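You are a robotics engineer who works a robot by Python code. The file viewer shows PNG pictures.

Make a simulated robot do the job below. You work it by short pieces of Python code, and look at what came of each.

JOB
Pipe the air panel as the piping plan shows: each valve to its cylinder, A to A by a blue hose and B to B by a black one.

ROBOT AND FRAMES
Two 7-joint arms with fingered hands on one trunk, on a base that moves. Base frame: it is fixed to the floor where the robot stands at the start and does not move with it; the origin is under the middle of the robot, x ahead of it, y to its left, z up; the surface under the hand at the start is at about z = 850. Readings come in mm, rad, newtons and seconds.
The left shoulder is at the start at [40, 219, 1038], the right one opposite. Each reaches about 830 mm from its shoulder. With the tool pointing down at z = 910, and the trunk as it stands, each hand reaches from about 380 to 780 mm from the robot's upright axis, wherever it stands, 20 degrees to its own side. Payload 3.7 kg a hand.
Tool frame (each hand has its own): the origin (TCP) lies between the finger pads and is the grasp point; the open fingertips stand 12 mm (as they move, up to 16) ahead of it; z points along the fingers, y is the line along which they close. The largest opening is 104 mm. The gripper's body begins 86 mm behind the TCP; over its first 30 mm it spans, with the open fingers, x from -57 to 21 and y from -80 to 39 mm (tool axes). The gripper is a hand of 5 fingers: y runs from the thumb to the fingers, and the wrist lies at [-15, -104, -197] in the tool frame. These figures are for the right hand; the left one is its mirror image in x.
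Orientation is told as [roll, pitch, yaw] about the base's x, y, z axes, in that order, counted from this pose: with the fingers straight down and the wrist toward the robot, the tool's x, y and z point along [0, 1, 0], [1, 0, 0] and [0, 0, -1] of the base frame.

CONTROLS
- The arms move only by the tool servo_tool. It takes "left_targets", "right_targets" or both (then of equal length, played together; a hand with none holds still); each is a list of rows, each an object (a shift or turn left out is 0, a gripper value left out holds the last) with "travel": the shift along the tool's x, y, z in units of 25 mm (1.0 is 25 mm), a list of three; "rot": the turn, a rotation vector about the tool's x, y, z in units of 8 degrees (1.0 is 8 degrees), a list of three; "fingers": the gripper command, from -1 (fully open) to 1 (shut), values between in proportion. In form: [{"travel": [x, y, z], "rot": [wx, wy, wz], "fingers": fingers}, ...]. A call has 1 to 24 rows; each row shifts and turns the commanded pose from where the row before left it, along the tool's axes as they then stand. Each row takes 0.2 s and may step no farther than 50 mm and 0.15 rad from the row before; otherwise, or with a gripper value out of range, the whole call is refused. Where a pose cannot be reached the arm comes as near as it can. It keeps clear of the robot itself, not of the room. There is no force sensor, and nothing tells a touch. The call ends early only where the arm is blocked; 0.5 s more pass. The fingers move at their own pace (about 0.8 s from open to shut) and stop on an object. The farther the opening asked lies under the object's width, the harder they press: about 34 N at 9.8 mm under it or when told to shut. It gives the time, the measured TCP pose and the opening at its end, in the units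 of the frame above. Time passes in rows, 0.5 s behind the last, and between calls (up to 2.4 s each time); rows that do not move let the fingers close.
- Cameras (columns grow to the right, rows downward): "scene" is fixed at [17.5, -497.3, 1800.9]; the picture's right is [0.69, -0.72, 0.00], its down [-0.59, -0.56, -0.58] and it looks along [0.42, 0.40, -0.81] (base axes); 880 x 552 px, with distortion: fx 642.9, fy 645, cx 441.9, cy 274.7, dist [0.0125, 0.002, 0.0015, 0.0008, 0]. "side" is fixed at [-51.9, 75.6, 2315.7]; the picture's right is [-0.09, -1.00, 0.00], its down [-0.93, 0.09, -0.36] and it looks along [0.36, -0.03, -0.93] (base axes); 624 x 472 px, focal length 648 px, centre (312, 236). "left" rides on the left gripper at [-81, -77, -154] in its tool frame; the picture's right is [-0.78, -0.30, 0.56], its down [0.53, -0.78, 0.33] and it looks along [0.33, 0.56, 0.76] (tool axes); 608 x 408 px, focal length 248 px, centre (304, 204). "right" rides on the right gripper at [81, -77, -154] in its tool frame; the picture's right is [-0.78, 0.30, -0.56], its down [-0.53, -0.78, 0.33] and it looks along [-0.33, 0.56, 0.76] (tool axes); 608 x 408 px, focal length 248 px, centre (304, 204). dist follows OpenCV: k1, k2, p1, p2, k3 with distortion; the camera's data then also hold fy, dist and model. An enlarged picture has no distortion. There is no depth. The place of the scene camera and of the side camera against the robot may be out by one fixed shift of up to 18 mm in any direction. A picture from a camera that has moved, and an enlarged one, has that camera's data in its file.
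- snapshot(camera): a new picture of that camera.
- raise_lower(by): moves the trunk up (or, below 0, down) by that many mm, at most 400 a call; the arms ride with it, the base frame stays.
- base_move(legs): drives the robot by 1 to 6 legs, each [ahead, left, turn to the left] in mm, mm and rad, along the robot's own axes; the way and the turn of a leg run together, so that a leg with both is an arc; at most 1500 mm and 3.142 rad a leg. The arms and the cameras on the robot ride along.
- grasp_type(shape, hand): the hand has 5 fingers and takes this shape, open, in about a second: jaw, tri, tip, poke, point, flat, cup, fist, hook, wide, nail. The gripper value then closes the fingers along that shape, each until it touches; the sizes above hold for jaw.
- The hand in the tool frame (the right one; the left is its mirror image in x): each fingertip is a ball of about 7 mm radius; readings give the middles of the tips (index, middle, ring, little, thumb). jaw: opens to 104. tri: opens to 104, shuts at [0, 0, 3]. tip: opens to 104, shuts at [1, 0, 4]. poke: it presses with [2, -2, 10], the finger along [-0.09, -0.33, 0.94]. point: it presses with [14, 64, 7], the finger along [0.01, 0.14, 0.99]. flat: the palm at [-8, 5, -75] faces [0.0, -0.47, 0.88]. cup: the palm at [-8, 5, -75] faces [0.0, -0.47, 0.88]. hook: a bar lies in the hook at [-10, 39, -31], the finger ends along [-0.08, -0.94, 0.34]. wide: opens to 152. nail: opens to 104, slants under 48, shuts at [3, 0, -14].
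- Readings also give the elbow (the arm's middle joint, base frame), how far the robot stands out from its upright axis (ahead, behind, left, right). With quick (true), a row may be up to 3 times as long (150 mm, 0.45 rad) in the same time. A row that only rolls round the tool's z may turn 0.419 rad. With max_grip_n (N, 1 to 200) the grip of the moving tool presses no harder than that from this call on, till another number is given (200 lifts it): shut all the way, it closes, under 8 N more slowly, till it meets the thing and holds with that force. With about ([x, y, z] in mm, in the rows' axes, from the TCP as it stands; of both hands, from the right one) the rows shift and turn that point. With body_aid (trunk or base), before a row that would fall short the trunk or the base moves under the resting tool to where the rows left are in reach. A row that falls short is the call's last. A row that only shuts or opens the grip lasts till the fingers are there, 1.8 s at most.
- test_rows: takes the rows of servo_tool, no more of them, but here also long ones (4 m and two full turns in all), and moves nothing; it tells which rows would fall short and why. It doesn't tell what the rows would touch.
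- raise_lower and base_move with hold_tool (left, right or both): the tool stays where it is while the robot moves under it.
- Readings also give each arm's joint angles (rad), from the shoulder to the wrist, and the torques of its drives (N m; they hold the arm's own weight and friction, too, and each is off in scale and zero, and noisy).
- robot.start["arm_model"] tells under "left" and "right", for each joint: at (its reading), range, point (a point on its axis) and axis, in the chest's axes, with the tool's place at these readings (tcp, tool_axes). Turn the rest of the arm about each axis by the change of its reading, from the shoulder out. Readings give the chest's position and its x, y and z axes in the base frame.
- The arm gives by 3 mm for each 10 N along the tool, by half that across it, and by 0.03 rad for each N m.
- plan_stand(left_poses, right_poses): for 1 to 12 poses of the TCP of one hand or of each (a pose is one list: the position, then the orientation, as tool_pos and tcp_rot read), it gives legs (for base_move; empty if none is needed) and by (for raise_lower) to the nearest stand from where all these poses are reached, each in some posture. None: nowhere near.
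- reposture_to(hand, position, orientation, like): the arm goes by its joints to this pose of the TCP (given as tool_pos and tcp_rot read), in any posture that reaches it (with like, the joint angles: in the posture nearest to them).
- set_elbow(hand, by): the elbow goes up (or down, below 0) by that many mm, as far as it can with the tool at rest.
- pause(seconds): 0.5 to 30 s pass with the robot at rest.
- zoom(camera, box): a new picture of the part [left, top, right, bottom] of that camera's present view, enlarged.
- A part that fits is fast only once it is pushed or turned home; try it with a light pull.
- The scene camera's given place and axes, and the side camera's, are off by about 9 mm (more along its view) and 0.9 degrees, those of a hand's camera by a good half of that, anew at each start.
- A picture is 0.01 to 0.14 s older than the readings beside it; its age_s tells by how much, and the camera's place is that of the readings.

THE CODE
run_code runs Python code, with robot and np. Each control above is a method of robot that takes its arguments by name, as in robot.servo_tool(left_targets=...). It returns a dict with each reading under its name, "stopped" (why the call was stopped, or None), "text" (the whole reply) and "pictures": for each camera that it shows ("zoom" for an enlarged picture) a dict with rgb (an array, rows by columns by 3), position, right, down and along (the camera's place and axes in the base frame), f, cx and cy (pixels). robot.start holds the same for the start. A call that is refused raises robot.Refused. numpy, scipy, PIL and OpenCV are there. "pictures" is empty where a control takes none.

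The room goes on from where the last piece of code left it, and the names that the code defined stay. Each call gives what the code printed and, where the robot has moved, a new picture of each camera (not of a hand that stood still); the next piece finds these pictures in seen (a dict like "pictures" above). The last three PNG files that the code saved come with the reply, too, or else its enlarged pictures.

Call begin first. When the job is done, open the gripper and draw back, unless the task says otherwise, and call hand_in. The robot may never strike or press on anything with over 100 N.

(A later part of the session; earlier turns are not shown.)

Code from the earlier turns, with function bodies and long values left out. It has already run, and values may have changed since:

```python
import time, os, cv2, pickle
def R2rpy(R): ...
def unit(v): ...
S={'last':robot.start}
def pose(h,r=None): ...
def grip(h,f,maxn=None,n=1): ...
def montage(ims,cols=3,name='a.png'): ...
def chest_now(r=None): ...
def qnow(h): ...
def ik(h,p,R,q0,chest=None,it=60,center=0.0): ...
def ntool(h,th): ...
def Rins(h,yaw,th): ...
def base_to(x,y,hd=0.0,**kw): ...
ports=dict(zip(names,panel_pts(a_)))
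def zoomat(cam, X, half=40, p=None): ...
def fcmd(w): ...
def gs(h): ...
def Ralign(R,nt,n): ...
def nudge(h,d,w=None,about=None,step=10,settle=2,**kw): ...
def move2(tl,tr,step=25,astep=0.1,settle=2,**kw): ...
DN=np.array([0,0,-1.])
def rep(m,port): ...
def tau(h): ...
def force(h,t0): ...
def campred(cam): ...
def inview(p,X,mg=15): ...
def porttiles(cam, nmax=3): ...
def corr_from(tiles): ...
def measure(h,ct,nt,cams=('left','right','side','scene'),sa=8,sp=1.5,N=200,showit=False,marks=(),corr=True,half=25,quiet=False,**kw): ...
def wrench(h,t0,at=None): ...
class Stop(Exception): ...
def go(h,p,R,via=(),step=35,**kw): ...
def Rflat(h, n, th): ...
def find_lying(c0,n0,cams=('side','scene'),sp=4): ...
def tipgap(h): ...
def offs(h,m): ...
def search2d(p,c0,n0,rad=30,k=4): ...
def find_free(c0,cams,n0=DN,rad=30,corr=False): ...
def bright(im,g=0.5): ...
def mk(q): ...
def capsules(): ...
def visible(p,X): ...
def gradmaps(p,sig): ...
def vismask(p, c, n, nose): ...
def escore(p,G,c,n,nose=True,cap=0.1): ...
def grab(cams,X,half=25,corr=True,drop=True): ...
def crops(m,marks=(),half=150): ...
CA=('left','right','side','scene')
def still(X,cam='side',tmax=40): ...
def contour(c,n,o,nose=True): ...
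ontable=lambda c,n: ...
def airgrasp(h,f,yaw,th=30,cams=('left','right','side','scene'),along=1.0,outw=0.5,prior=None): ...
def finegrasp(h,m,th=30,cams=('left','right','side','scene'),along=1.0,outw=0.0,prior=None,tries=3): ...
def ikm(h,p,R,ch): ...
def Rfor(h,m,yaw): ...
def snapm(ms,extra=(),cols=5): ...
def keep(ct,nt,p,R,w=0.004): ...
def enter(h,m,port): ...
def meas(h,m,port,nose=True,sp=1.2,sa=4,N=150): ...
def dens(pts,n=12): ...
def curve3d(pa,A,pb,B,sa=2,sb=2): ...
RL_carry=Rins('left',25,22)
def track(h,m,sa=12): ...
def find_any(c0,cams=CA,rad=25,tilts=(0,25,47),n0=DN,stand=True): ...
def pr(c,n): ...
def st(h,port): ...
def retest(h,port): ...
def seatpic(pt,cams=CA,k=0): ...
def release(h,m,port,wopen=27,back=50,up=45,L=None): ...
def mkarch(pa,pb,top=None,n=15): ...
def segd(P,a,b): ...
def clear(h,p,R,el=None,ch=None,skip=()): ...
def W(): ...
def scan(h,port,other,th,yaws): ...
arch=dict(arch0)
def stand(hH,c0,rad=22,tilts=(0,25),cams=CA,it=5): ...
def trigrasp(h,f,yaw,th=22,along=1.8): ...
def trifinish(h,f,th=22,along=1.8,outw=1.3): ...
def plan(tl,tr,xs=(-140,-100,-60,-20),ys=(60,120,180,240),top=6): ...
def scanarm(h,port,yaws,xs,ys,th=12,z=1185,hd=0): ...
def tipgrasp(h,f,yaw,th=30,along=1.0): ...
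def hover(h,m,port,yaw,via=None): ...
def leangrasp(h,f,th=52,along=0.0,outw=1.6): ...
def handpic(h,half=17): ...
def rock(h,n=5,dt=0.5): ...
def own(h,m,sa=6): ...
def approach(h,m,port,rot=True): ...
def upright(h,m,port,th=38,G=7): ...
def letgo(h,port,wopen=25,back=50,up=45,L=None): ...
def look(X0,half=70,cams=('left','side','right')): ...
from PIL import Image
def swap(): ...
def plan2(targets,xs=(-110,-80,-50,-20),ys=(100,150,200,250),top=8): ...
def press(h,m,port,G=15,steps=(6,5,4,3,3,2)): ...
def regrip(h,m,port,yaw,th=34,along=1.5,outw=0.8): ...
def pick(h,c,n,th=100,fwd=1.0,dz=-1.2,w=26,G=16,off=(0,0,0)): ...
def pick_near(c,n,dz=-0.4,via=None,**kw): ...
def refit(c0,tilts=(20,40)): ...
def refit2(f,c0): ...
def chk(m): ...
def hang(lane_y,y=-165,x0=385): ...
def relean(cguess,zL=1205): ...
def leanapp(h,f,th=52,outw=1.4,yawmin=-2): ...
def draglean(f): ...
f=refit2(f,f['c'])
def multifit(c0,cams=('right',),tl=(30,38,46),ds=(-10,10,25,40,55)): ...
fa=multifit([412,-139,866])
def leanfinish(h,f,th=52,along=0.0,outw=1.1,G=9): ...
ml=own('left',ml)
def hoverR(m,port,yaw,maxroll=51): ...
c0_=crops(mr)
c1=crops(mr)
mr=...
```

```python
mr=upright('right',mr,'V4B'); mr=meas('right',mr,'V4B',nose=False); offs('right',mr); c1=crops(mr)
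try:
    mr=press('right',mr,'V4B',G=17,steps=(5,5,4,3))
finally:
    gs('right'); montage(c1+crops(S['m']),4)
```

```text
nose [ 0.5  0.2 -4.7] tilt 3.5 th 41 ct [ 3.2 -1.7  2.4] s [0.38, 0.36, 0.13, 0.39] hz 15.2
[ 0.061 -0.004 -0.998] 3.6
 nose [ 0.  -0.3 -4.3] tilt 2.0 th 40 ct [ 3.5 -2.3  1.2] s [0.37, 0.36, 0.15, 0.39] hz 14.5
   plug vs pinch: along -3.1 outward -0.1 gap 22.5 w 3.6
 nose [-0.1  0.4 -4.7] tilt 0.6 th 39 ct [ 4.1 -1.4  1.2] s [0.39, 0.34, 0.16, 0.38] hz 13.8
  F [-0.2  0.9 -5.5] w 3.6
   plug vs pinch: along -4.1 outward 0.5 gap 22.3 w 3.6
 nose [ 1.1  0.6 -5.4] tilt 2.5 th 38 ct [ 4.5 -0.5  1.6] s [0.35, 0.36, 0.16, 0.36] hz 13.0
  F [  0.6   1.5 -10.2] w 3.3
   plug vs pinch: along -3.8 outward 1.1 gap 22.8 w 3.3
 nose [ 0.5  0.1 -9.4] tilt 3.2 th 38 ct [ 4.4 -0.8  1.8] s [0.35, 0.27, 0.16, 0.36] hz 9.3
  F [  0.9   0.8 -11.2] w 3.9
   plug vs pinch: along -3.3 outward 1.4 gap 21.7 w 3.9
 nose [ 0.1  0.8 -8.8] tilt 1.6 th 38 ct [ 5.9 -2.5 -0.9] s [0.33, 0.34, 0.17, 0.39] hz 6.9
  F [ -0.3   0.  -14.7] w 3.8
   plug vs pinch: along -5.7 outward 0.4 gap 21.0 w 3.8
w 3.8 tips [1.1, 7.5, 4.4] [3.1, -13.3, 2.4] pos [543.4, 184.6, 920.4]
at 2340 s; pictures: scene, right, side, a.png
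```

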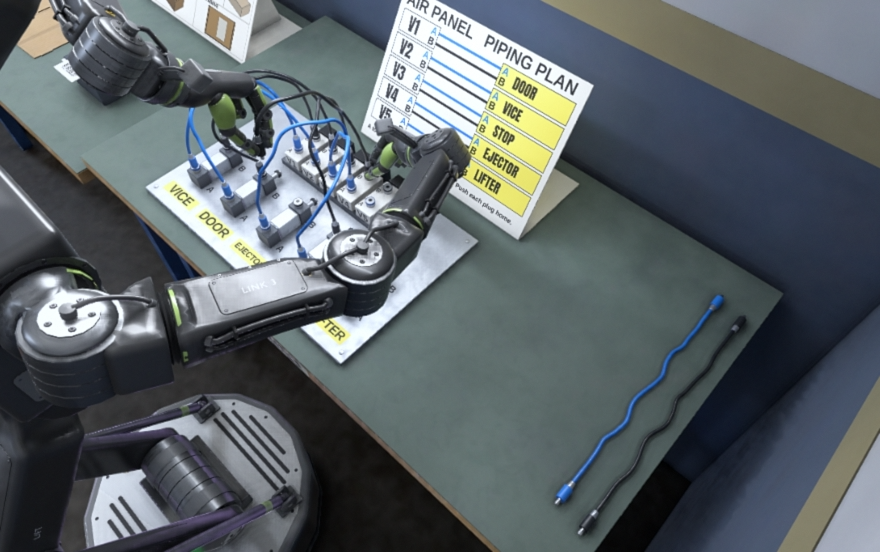

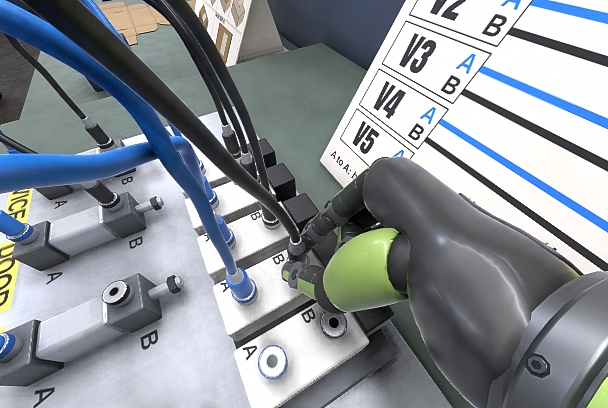

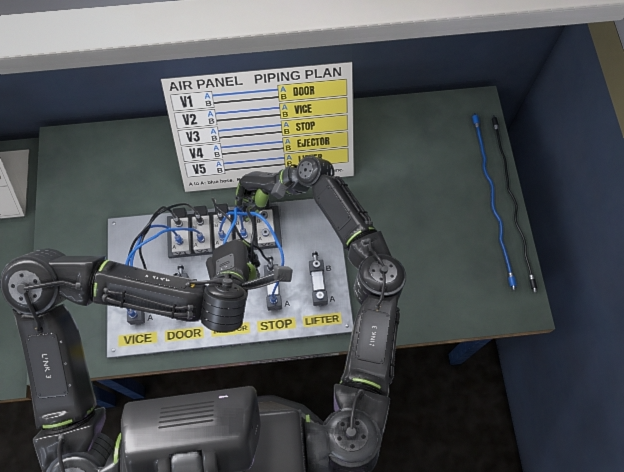

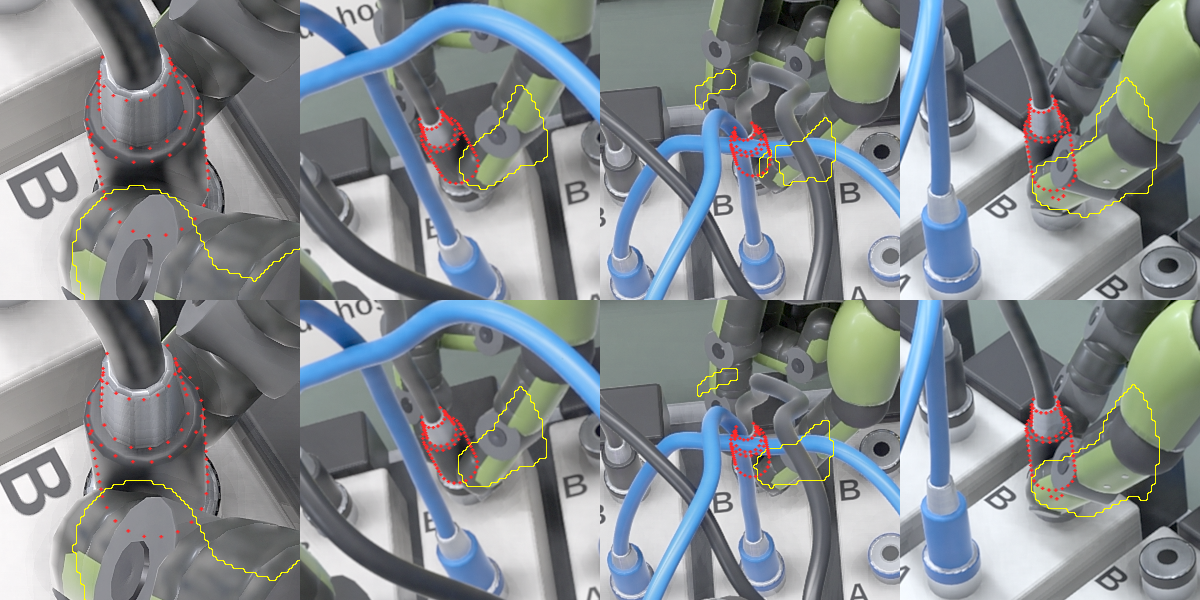

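```python
letgo('right','V4B',back=28,up=35)
go('right',np.array([545,100,985.]),Rins('right',45,40),step=20)
ims=seatpic('V4B'); montage(ims,4); ml=own('left',ml)
```

```text
rest [-1.2 -0.2 -4.5]
V4B seat [-0.4 -0.2  0.2] [ 0.002  0.001 -1.   ] 0.39 [('left', 3), ('right', 1), ('side', None), ('scene', None)]
left t 2344.4 ct [-0.  -0.9  5.7] th 12 ny -0.23 [0.4] w 4.2 thumb [-0.7, -10.0, 3.6]
at 2344 s; pictures: scene, right, side, a.png
```

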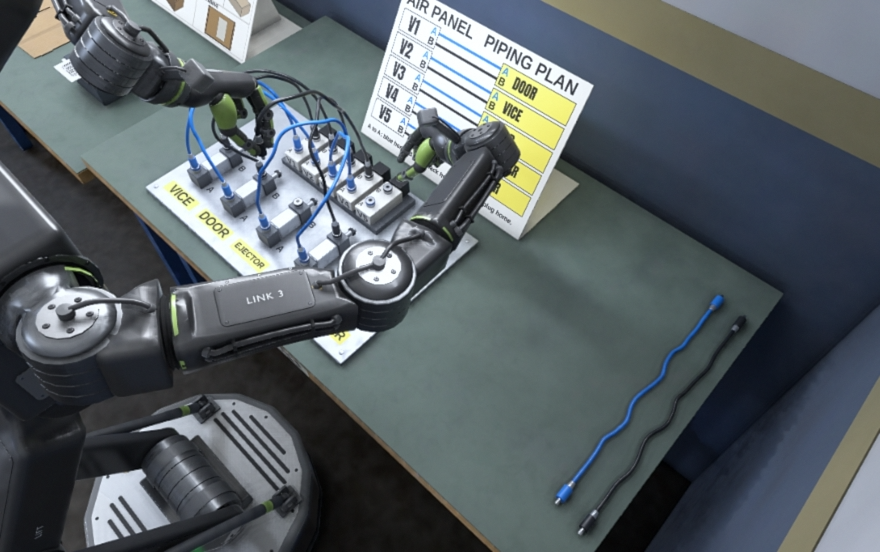

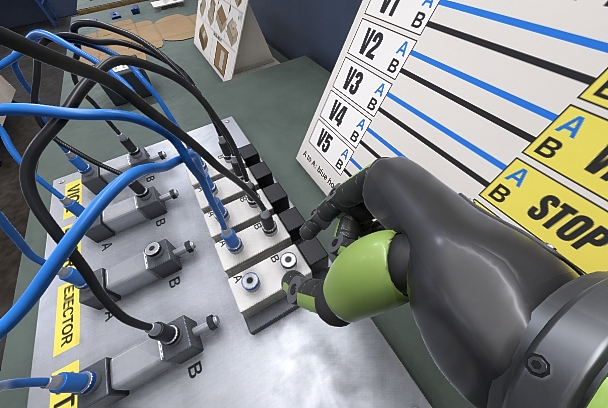

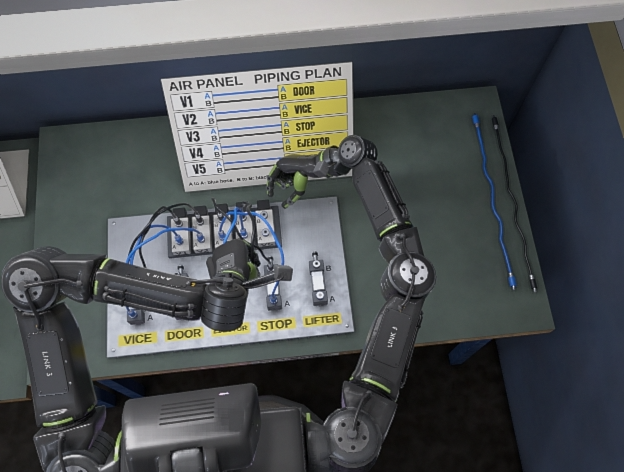

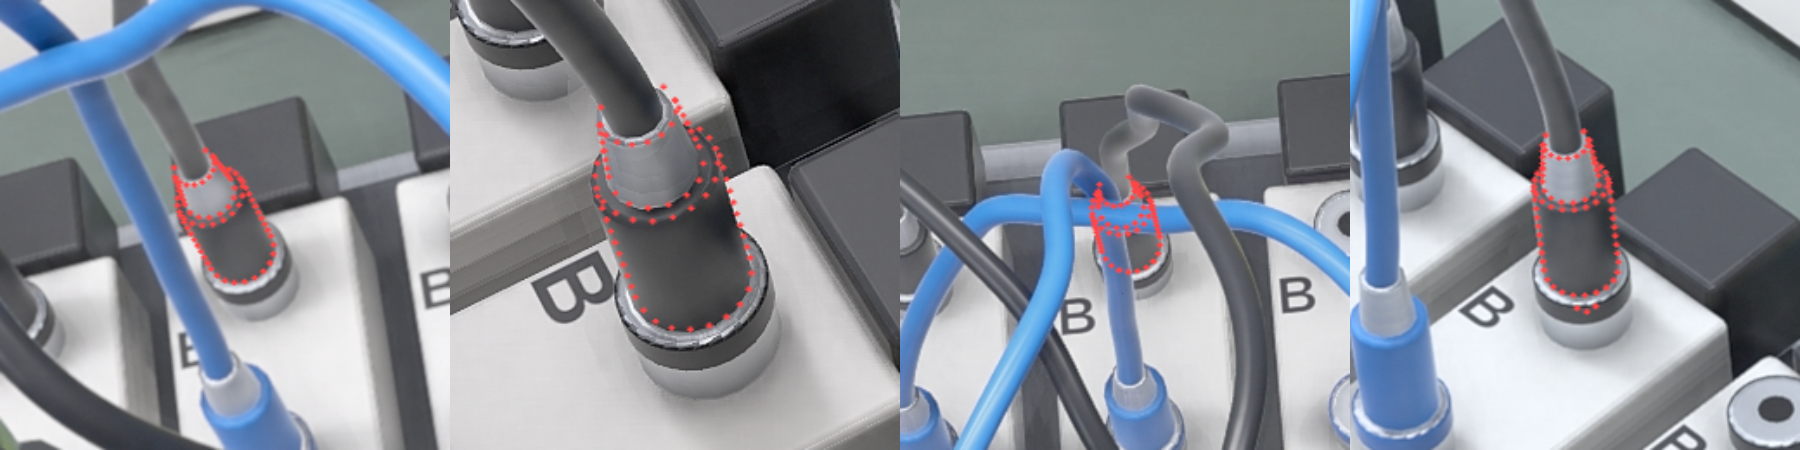

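```python
go('right',np.array([475,-15,1000.]),Rins('right',55,35),step=25)
ims=seatpic('V4B'); montage(ims,4)
ml=measure('left',ml['ct'],ml['nt'],cams=CA,sp=1.5,sa=6,N=300)
for yaw in (-25,-15,-5,5,15):
    R=Rfor('left',ml,yaw)
    for dz in (42,10):
        p=ports['EJECTORB']+[0,0,dz]-R@ml['ct']; q,e,m,el=ik('left',p,R,qnow('left'),chest_now(),it=40,center=0.05); print(yaw,dz,round(m,2),round(e,1),clear('left',p,R))
for k in ('V1A','V1B'): print(k,arch[k][::2].round().tolist())
```

```text
V4B seat [ 0.  -0.  -0.4] [ 0.002 -0.003 -1.   ] 0.41 [('left', 3), ('right', 2), ('side', None), ('scene', None)]
t 2346.7 c [ 326.5  150.8 1146.6] n [-0.118 -0.148 -0.982] s [0.36, 0.26, 0.41] np [3, 0] ct [0.3 1.2 6.9] th 8.7 ny -0.15
-25 42 0.39 0.0 ([(14, 'thumbbase', 'V4A'), (17, 'wrist', 'V1B'), (19, 'palm', 'V4A'), (21, 'knuck', 'V2A')], array([ 261.,  621., 1157.]))
-25 10 0.42 0.0 ([(1, 'wrist', 'V1B'), (10, 'fore', 'V1A'), (12, 'wrist', 'V1A'), (17, 'palm', 'V1B')], array([ 260.,  619., 1139.]))
-15 42 0.36 0.0 ([(4, 'thumbbase', 'V4A'), (11, 'thumb', 'V4A'), (14, 'palm', 'V4A'), (26, 'knuck', 'V2A')], array([ 272.,  604., 1157.]))
-15 10 0.39 0.0 ([(10, 'thumbbase', 'V4A'), (11, 'palm', 'V4A'), (14, 'wrist', 'V1B'), (15, 'palm', 'V1B')], array([ 269.,  603., 1137.]))
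-5 42 0.36 0.0 ([(-4, 'thumbbase', 'V4A'), (3, 'thumb', 'V4A'), (9, 'palm', 'V4A'), (24, 'wrist', 'V4A')], array([ 284.,  583., 1162.]))
-5 10 0.39 0.0 ([(1, 'thumbbase', 'V4A'), (4, 'palm', 'V4A'), (9, 'wrist', 'V4A'), (10, 'thumb', 'V4A')], array([ 281.,  581., 1139.]))
5 42 0.38 0.0 ([(-12, 'thumbbase', 'V4A'), (-5, 'thumb', 'V4A'), (4, 'palm', 'V4A'), (19, 'wrist', 'V4A')], array([ 295.,  557., 1172.]))
5 10 0.41 0.0 ([(-5, 'thumbbase', 'V4A'), (-2, 'palm', 'V4A'), (1, 'wrist', 'V4A'), (5, 'thumb', 'V4A')], array([ 293.,  556., 1146.]))
15 42 0.35 0.0 ([(-17, 'thumbbase', 'V4A'), (-4, 'thumb', 'V4A'), (-2, 'palm', 'V4A'), (14, 'wrist', 'V4A')], array([ 305.,  528., 1184.]))
15 10 0.36 0.0 ([(-11, 'thumbbase', 'V4A'), (-9, 'palm', 'V4A'), (-5, 'wrist', 'V4A'), (6, 'thumb', 'V4A')], array([ 303.,  528., 1156.]))
V1A [[331.0, 339.0, 926.0], [335.0, 360.0, 1020.0], [364.0, 374.0, 1089.0], [429.0, 365.0, 1093.0], [483.0, 357.0, 1028.0]]
V1B [[395.0, 335.0, 951.0], [382.0, 349.0, 1049.0], [441.0, 354.0, 1098.0], [505.0, 333.0, 1049.0], [535.0, 339.0, 942.0]]
at 2347 s; pictures: scene, right, side, a.png
```

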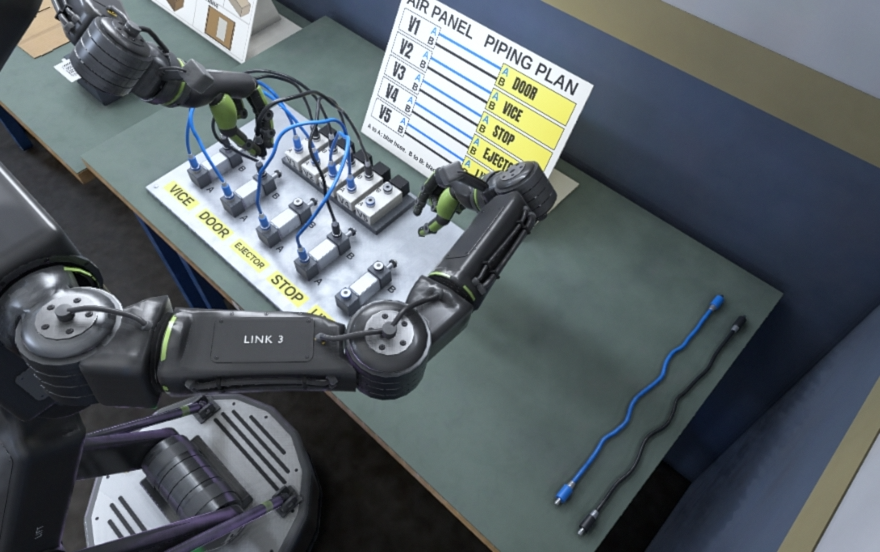

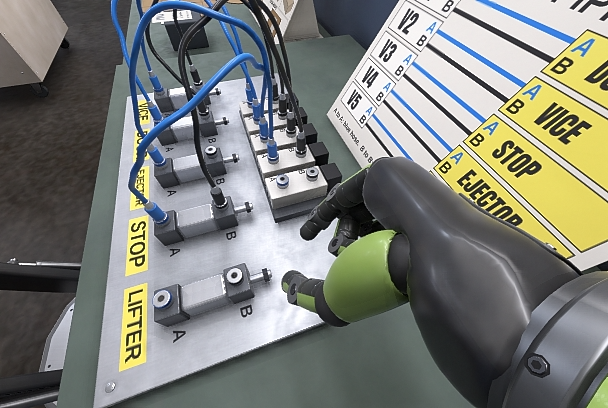

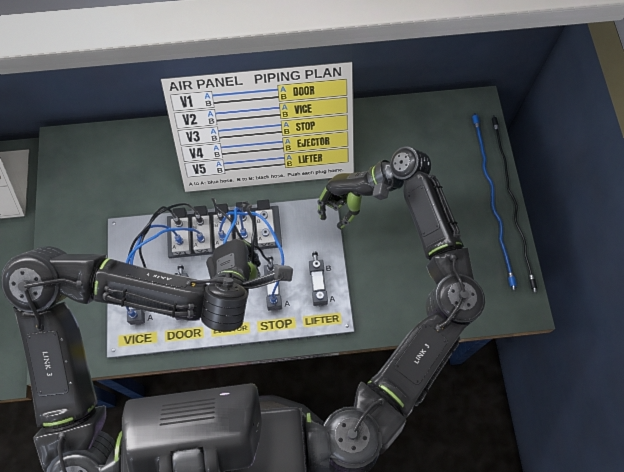

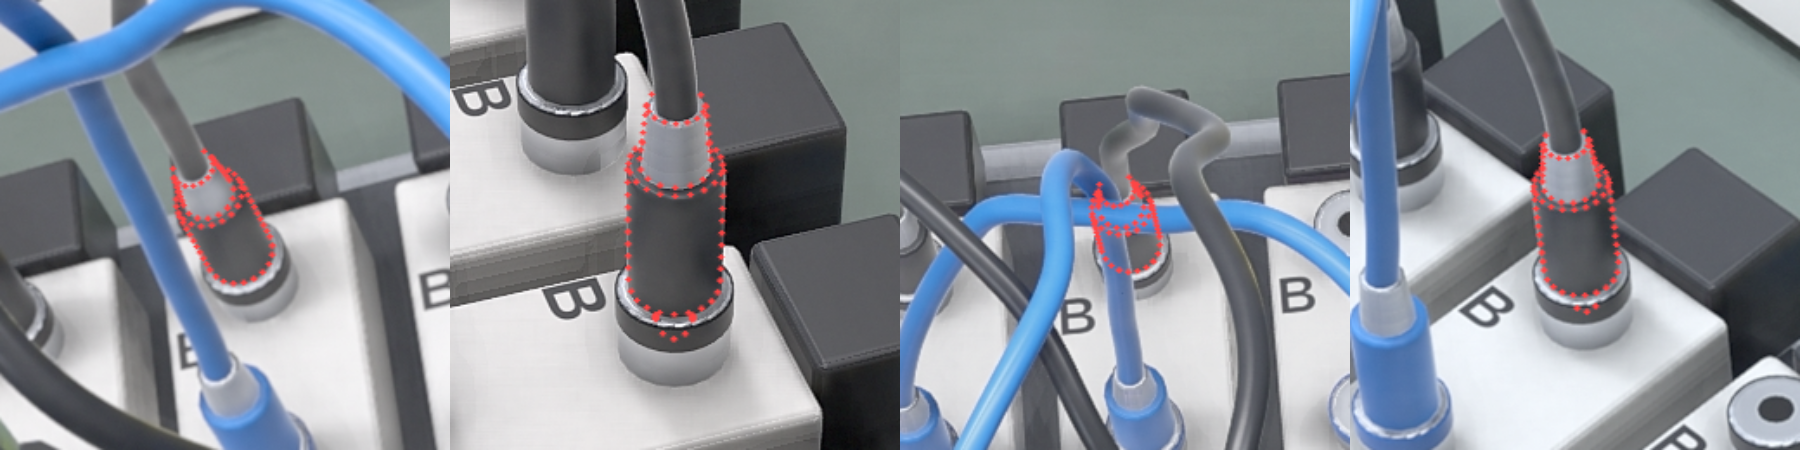

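```python
R=Rfor('left',ml,-14)
for p in ([395,270,1150],[405,270,1080],[410,268,1020],[408,255,975]): print(p,clear('left',np.array(p,float),R)[0][:3])
go('left',np.array([410,268,1020.]),R,via=[(np.array([395,270,1150.]),R)],step=14)
ml=own('left',ml)
ml=hover('left',ml,'EJECTORB',-14,via=[2,20,68]); snapm([ml])
```

```text
[395, 270, 1150] [(64, 'index', 'V4A'), (74, 'middle', 'V4A'), (77, 'thumb', 'V4A')]
[405, 270, 1080] [(28, 'ring', 'V1B'), (34, 'index', 'V4A'), (34, 'ring', 'V2A')]
[410, 268, 1020] [(3, 'knuck', 'V2A'), (4, 'ring', 'V2A'), (11, 'knuck', 'V1B')]
[408, 255, 975] [(8, 'knuck', 'V2A'), (14, 'palm', 'V1B'), (22, 'thumbbase', 'V4A')]
left t 2351.2 ct [0.3 1.4 7.1] th 8 ny -0.13 [0.4] w 4.3 thumb [-0.7, -10.0, 3.6]
t 2351.2 c [ 409.3  267.4 1015. ] n [ 0.046 -0.021 -0.999] s [0.39, 0.27, 0.39, 0.3] np [2, 1] ct [-0.   1.4  6.5] th 8.5 ny -0.10
clear [(9, 'thumbbase', 'V4A'), (12, 'palm', 'V4A'), (15, 'wrist', 'V1B'), (16, 'thumb', 'V4A')]
t 2353.3 c [406.7 235.9 945.8] n [ 0.     0.005 -1.   ] s [0.37, 0.3, 0.38, 0.34] np [3, 1] ct [0.5 1.7 7.1] th 8.6 ny -0.10
w 4.3 28.4
at 2355 s; pictures: scene, left, side, a.png
```

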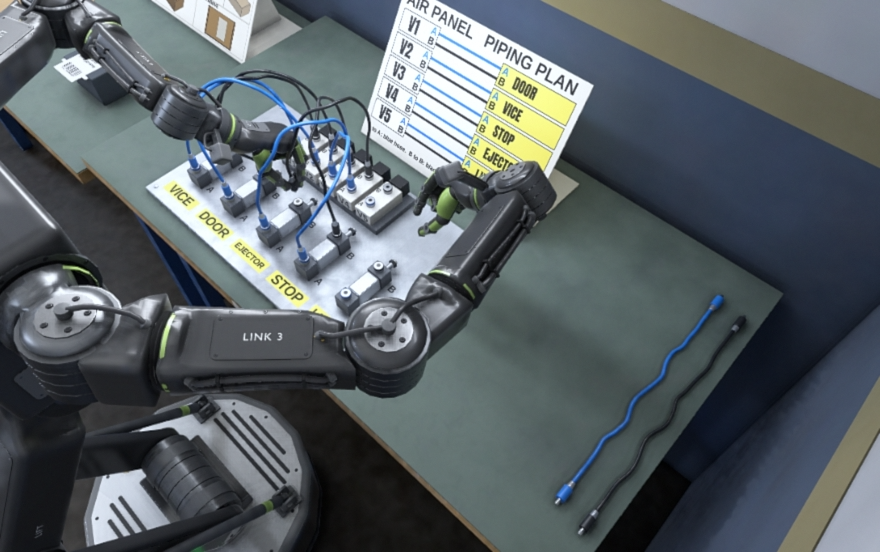

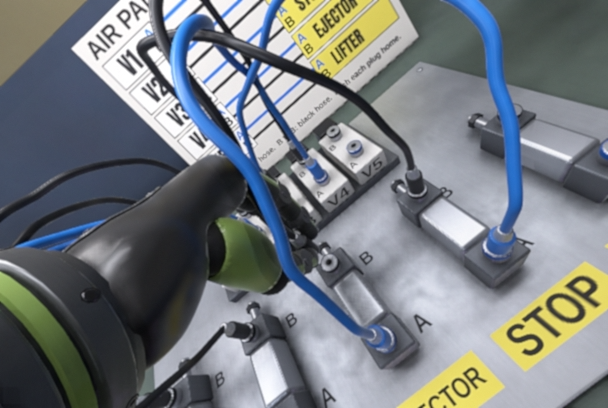

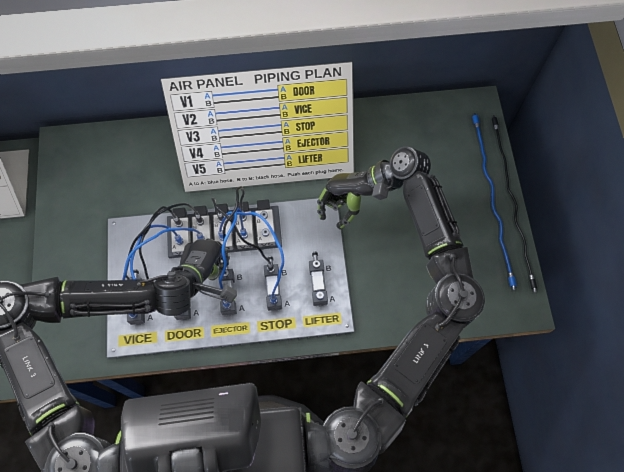

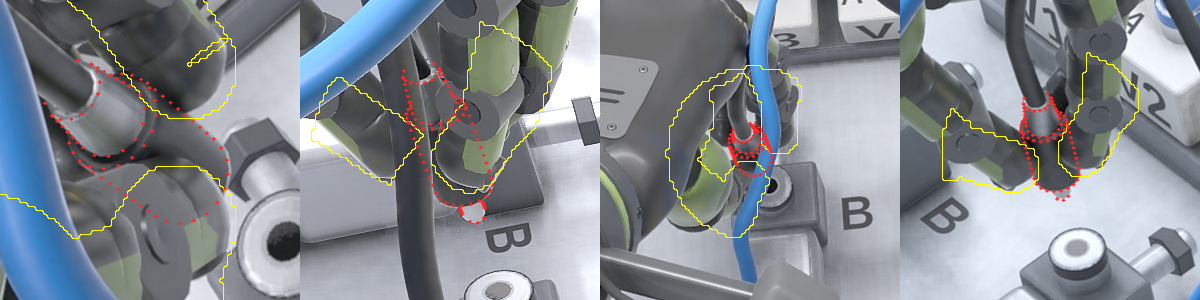

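```python
ml=approach('left',ml,'EJECTORB'); c1=crops(ml)
ml=enter('left',ml,'EJECTORB')
try:
    ml=press('left',ml,'EJECTORB',G=15)
finally:
    montage(c1+crops(S['m']),4)
```

```text
nose [ 1.6 -1.7  7.4] tilt 3.6 th 6 ct [0.1 2.1 6.9] s [0.34, 0.23, 0.3, 0.37] hz 34.0
 nose [ 0.2 -1.1  1.7] tilt 3.8 th 3 ct [0.4 2.6 8.2] s [0.3, 0.29, 0.21, 0.39] hz 29.7
 nose [ 0.  -0.   1.3] tilt 0.6 th 3 ct [1.  2.  8.3] s [0.29, 0.31, 0.2, 0.31] hz 29.4
 nose [-0.7  0.3 -2.4] tilt 2.9 th 6 ct [0.8 1.9 7.4] s [0.32, 0.29, 0.22, 0.33] hz 24.9
  F [-1.4 -0.3 -1.5]
 nose [-0.2  0.3 -4. ] tilt 4.5 th 7 ct [0.2 2.1 6.7] s [0.34, 0.28, 0.24, 0.36] hz 22.4
  F [-1.6 -0.6 -5.1] w 4.3
 nose [-0.5  0.3 -5.4] tilt 3.3 th 6 ct [0.  2.2 5.8] s [0.33, 0.27, 0.22, 0.38] hz 20.1
  F [-0.9 -0.4 -9.3] w 4.9
 nose [-0.4 -0.  -9. ] tilt 0.1 th 3 ct [-0.4  2.2  5.4] s [0.35, 0.26, 0.24, 0.36] hz 16.1
  F [-0.9  0.6 -8.5] w 4.9
 nose [-0.2 -0.1 -9.4] tilt 0.6 th 3 ct [-0.4  2.4  5.2] s [0.36, 0.27, 0.25, 0.35] hz 15.5
  F [  0.8  -1.1 -14.1] w 4.6
 nose [ 0.   0.4 -9.5] tilt 0.4 th 4 ct [-0.   2.4  4.9] s [0.35, 0.25, 0.24, 0.36] hz 15.2
  F [  1.2  -1.9 -16.2] w 4.9
at 2367 s; pictures: scene, left, side, a.png
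```

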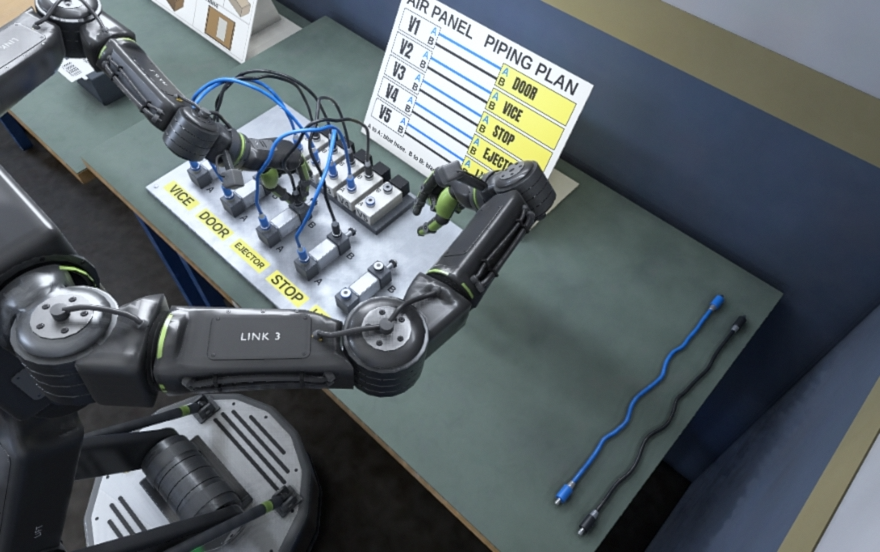

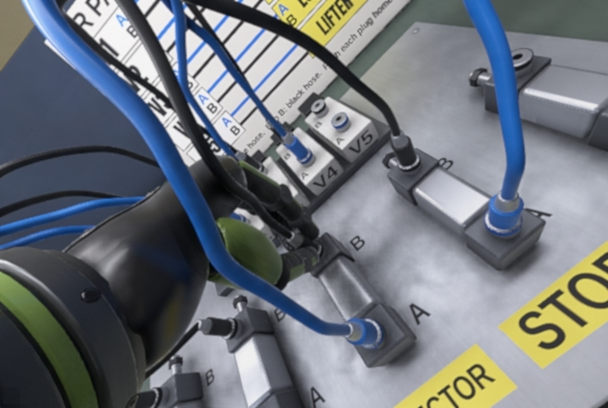

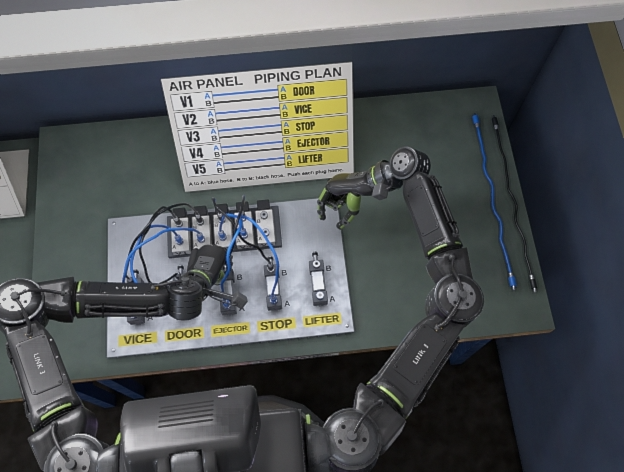

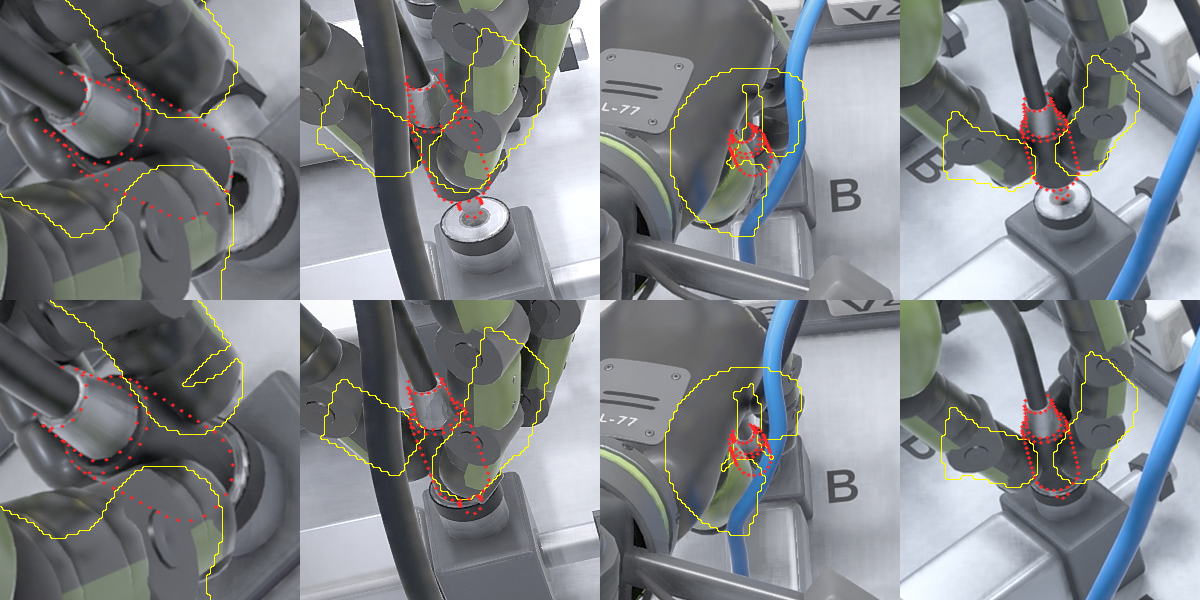

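```python
release('left',ml,'EJECTORB',back=36,up=50,L=(0.1,1,0))
ims=seatpic('EJECTORB')
p,R=pose('left'); go('left',np.array([385,275,1190.]),R,via=[(np.array([405,272,1060.]),R)],step=14)
ims+=seatpic('EJECTORB')+seatpic('EJECTORA')+seatpic('V4B')+seatpic('V4A'); montage([cv2.resize(i,(300,300)) for i in ims],6)
```

```text
light pull [-2.7  2.   1.2]
push [  0.1  -0.7 -10. ]
EJECTORB seat [-0.2 -0.  -0.3] [ 0.002 -0.004 -1.   ] 0.43 [('left', 3), ('right', 2), ('side', None), ('scene', None)]
EJECTORB seat [-0.1  0.  -0.3] [-0.006 -0.002 -1.   ] 0.48 [('left', 4), ('right', 2), ('side', None), ('scene', None)]
EJECTORA seat [-0.3 -0.  -0.6] [ 0.007 -0.005 -1.   ] 0.42 [('left', 4), ('right', 2), ('side', None), ('scene', None)]
V4B seat [ 0.1  0.1 -0.4] [-0.002 -0.006 -1.   ] 0.42 [('left', 4), ('right', 2), ('side', None), ('scene', None)]
V4A seat [ 0.   0.1 -0.5] [-0.004  0.006 -1.   ] 0.41 [('left', 4), ('right', 2), ('side', None), ('scene', None)]
at 2378 s; pictures: scene, left, side, a.png
```

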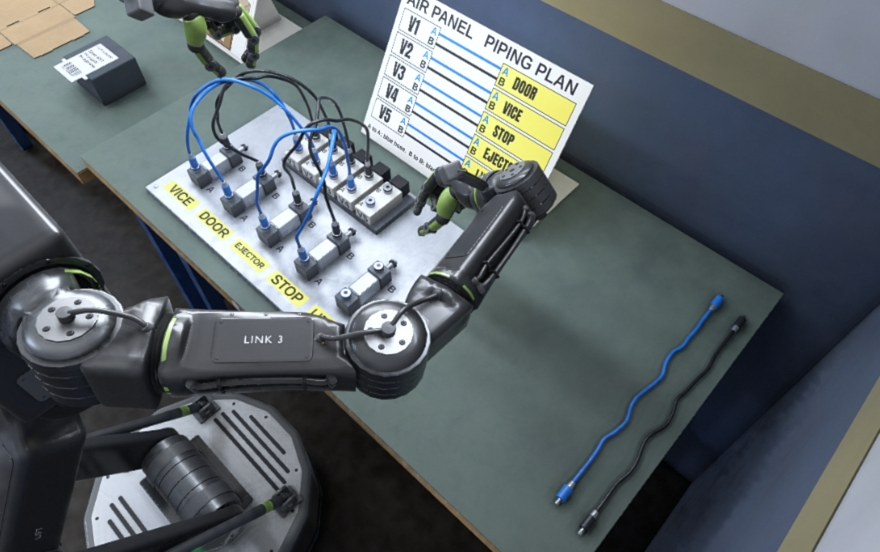

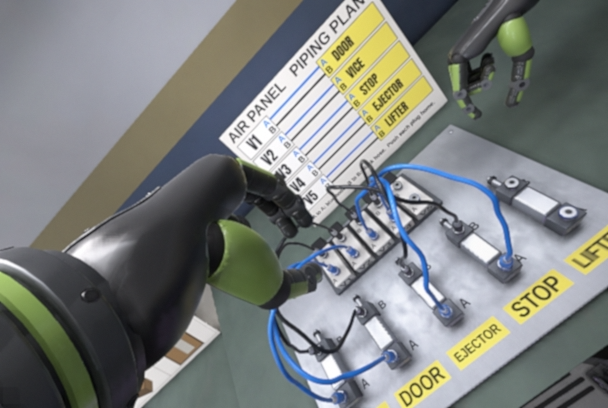

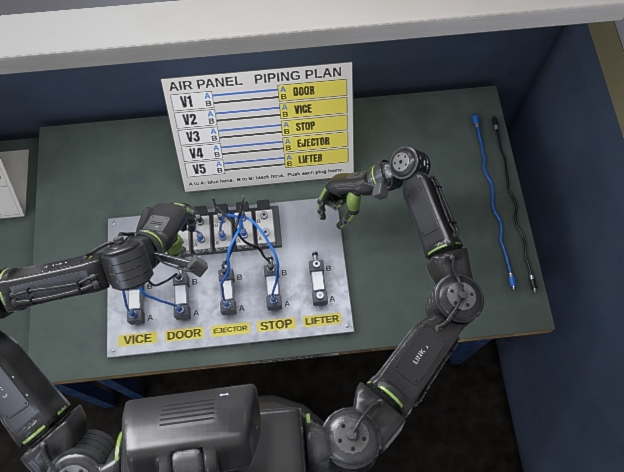

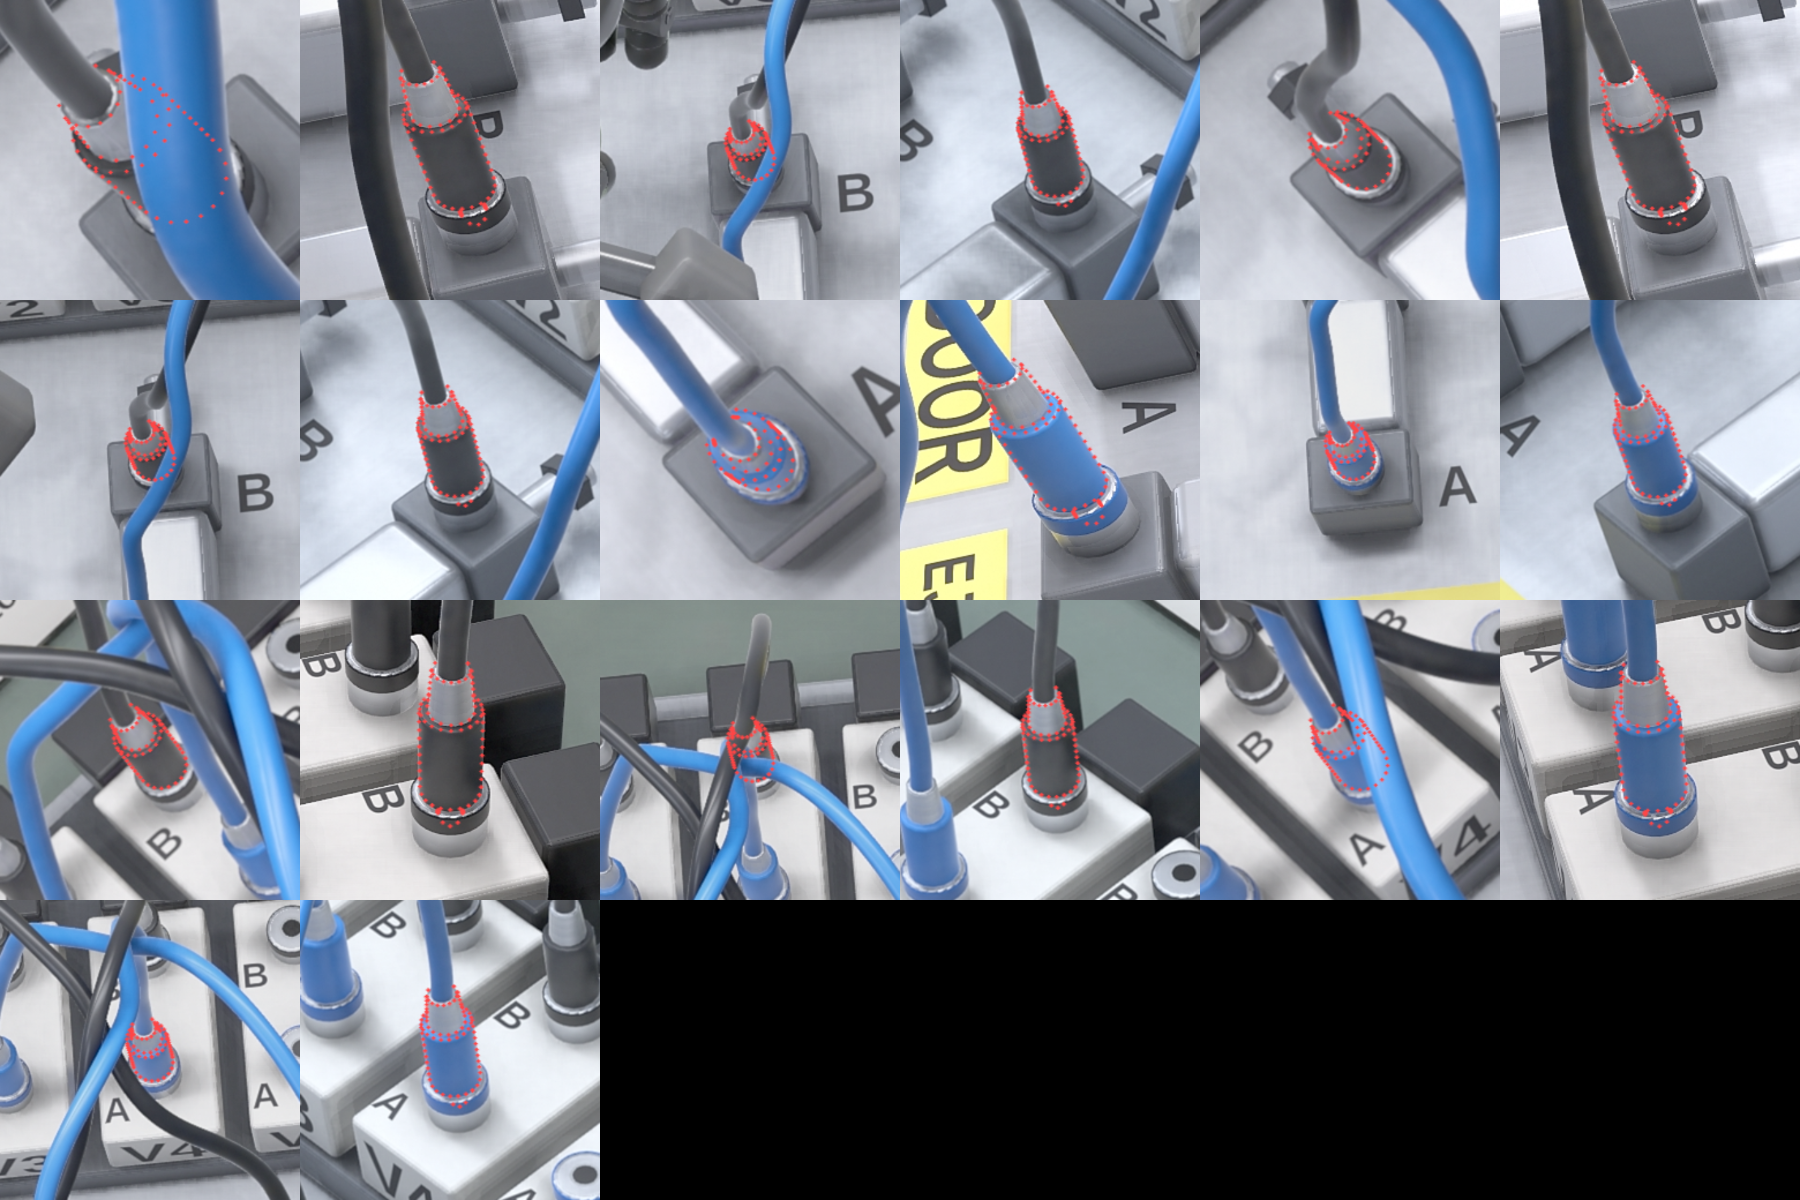

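```python
go('left',np.array([340,420,1220.]),RL_carry,via=[(np.array([370,320,1220.]),RL_carry)])
go('right',np.array([420,-140,1060.]),Rins('right',10,20),step=30)
c,n,ps=find_lying(np.array([340,-429,857.]),np.array([-1,0,0.])); print(c,n)
X=np.array([440,180,1010.]); zs=[zoomat(cn,X,170) for cn in ('side','scene')]
base_to(-110,100)
mr=pick_near(c,n,w=21,G=16,dz=-0.2)
rock('right',4); snapm([mr])
for i,z in enumerate(zs): Image.fromarray(z['rgb']).save(f'z{i}.png')
```

```text
[([340.0, -429.0], 0.2), ([339.4, -430.5], 0.47)]
[ 339.359 -430.486  857.   ] [-1.    -0.014  0.   ]
base [-112.9, 102.8, 0.016]
elbow [16.5, -420.6, 1172.3]
[([340.6, -431.4], 0.42)]
goto right err [ 0.219  0.424 -0.252] [ 0.    -0.031  0.052]
w 20.9 tips [1.7, 17.6, 3.9] [-0.4, -19.6, 2.1] pos [339.0, -432.6, 862.0]
w 7.5 tips [0.6, 9.0, 4.0] [1.0, -13.6, 3.0] pos [338.8, -431.2, 861.6]
w 7.2 tips [0.6, 9.0, 4.0] [0.0, -13.7, 3.2] pos [338.7, -431.2, 861.3]
w 6.1 tips [1.6, 9.4, 3.9] [0.0, -13.7, 3.2] pos [338.8, -431.7, 884.9]
t 2397.6 c [ 337.6 -429.9  878.7] n [-0.996 -0.008  0.088] s [0.35] np [0] ct [-1.2 -1.3  5.1] th 105.1 ny -0.01
   plug vs pinch: along 1.5 outward 2.0 gap 23.2 w 6.1
diff [1.7, 7.9, 4.0] thumb x [np.float64(0.0), np.float64(0.0), np.float64(0.9), np.float64(0.9)] w [np.float64(6.1), np.float64(6.1), np.float64(7.9), np.float64(8.0)]
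at 2400 s; pictures: scene, right, left, side, a.png, z0.png, z1.png
```

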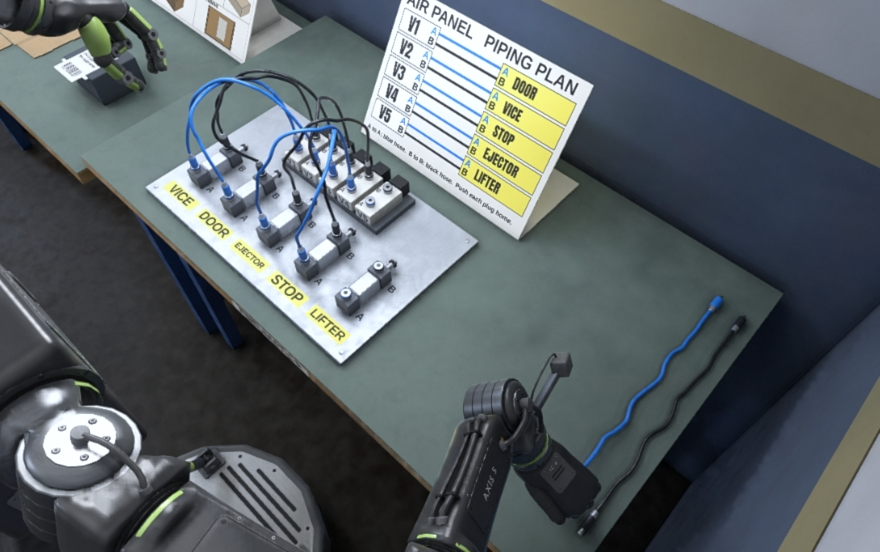

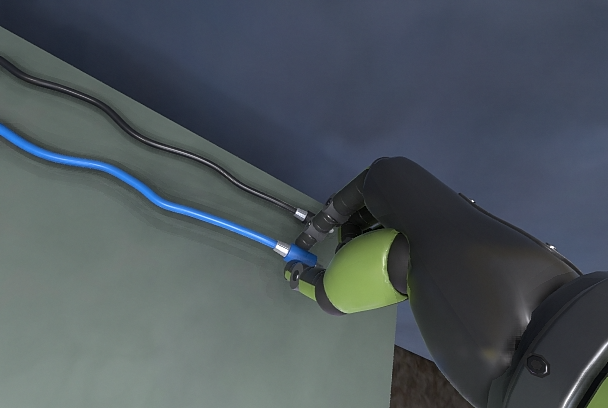

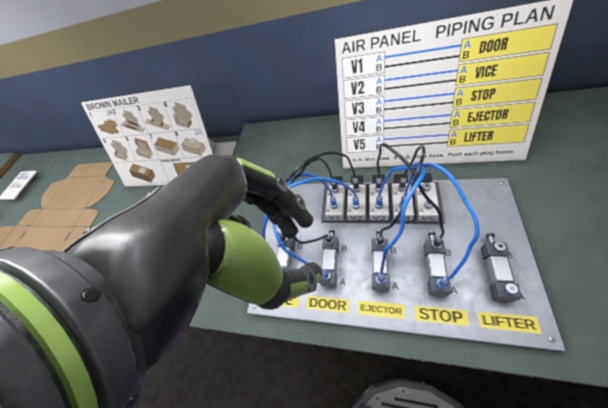

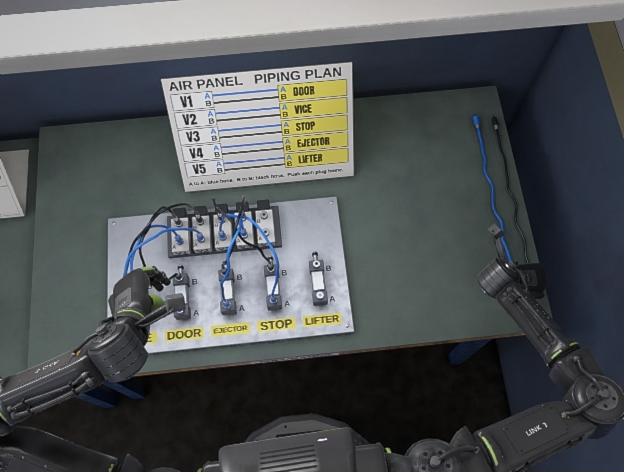

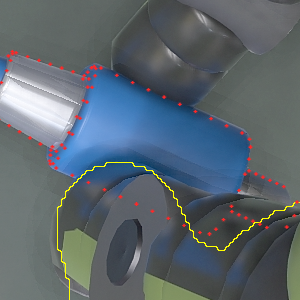

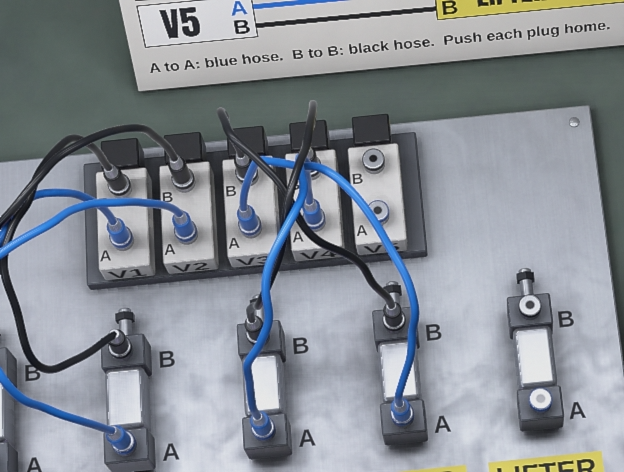

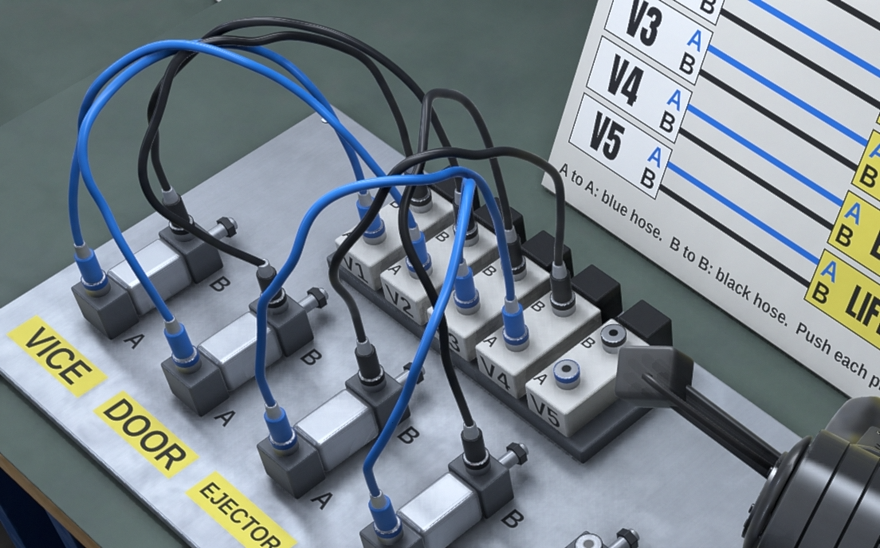

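```python
arch['V3A']=curve3d(zs[0],[(247,208),(249,180),(260,160),(300,163),(335,175),(372,210),(402,265),(414,320),(402,400)],zs[1],[(463,265),(463,215),(468,182),(466,205),(456,265),(435,325),(402,410),(368,465),(377,495)],1,1); print(arch['V3A'].round())
grip('right',1,maxn=13)
hang(-405,x0=380)
grip('left',fcmd(32),maxn=15)
go('left',np.array([385,-30,985.]),RL_carry,via=[(np.array([360,-10,1200.]),RL_carry)]); W()
go('left',np.array([390,-64,932.]),RL_carry,step=15)
f=stand('right',np.array([424,-110,871.])); snapm([f])
```

```text
[[ 494.  234.  941.]
 [ 496.  226.  991.]
 [ 495.  213. 1028.]
 [ 475.  182. 1062.]
 [ 455.  156. 1085.]
 [ 428.  133. 1079.]
 [ 395.  115. 1060.]
 [ 364.  111. 1027.]
 [ 330.  126.  948.]]
w 29.6 7.5
w 29.6 5.7
elbow [138.8, -282.8, 1359.9]
w 29.6 6.4
elbow [129.4, -309.2, 1348.4]
w 32.5 5.3
free plug [439.7 -81.1 839.5] [-0.196 -0.379 -0.904] 0.09 tilt 25 nose z 821.4
Traceback (most recent call last):
  File "code280", line 7, in <module>
    f=stand('right',np.array([424,-110,871.])); snapm([f])
  File "code153", line 4, in stand
    if f['s']<0.22: snapm([f]); raise Stop('plug not found well')
                                ^^^^^^^^^^^^^^^^^^^^^^^^^^^^^^^^^
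Stop: plug not found well
at 2428 s; pictures: scene, right, left, side, a.png
```

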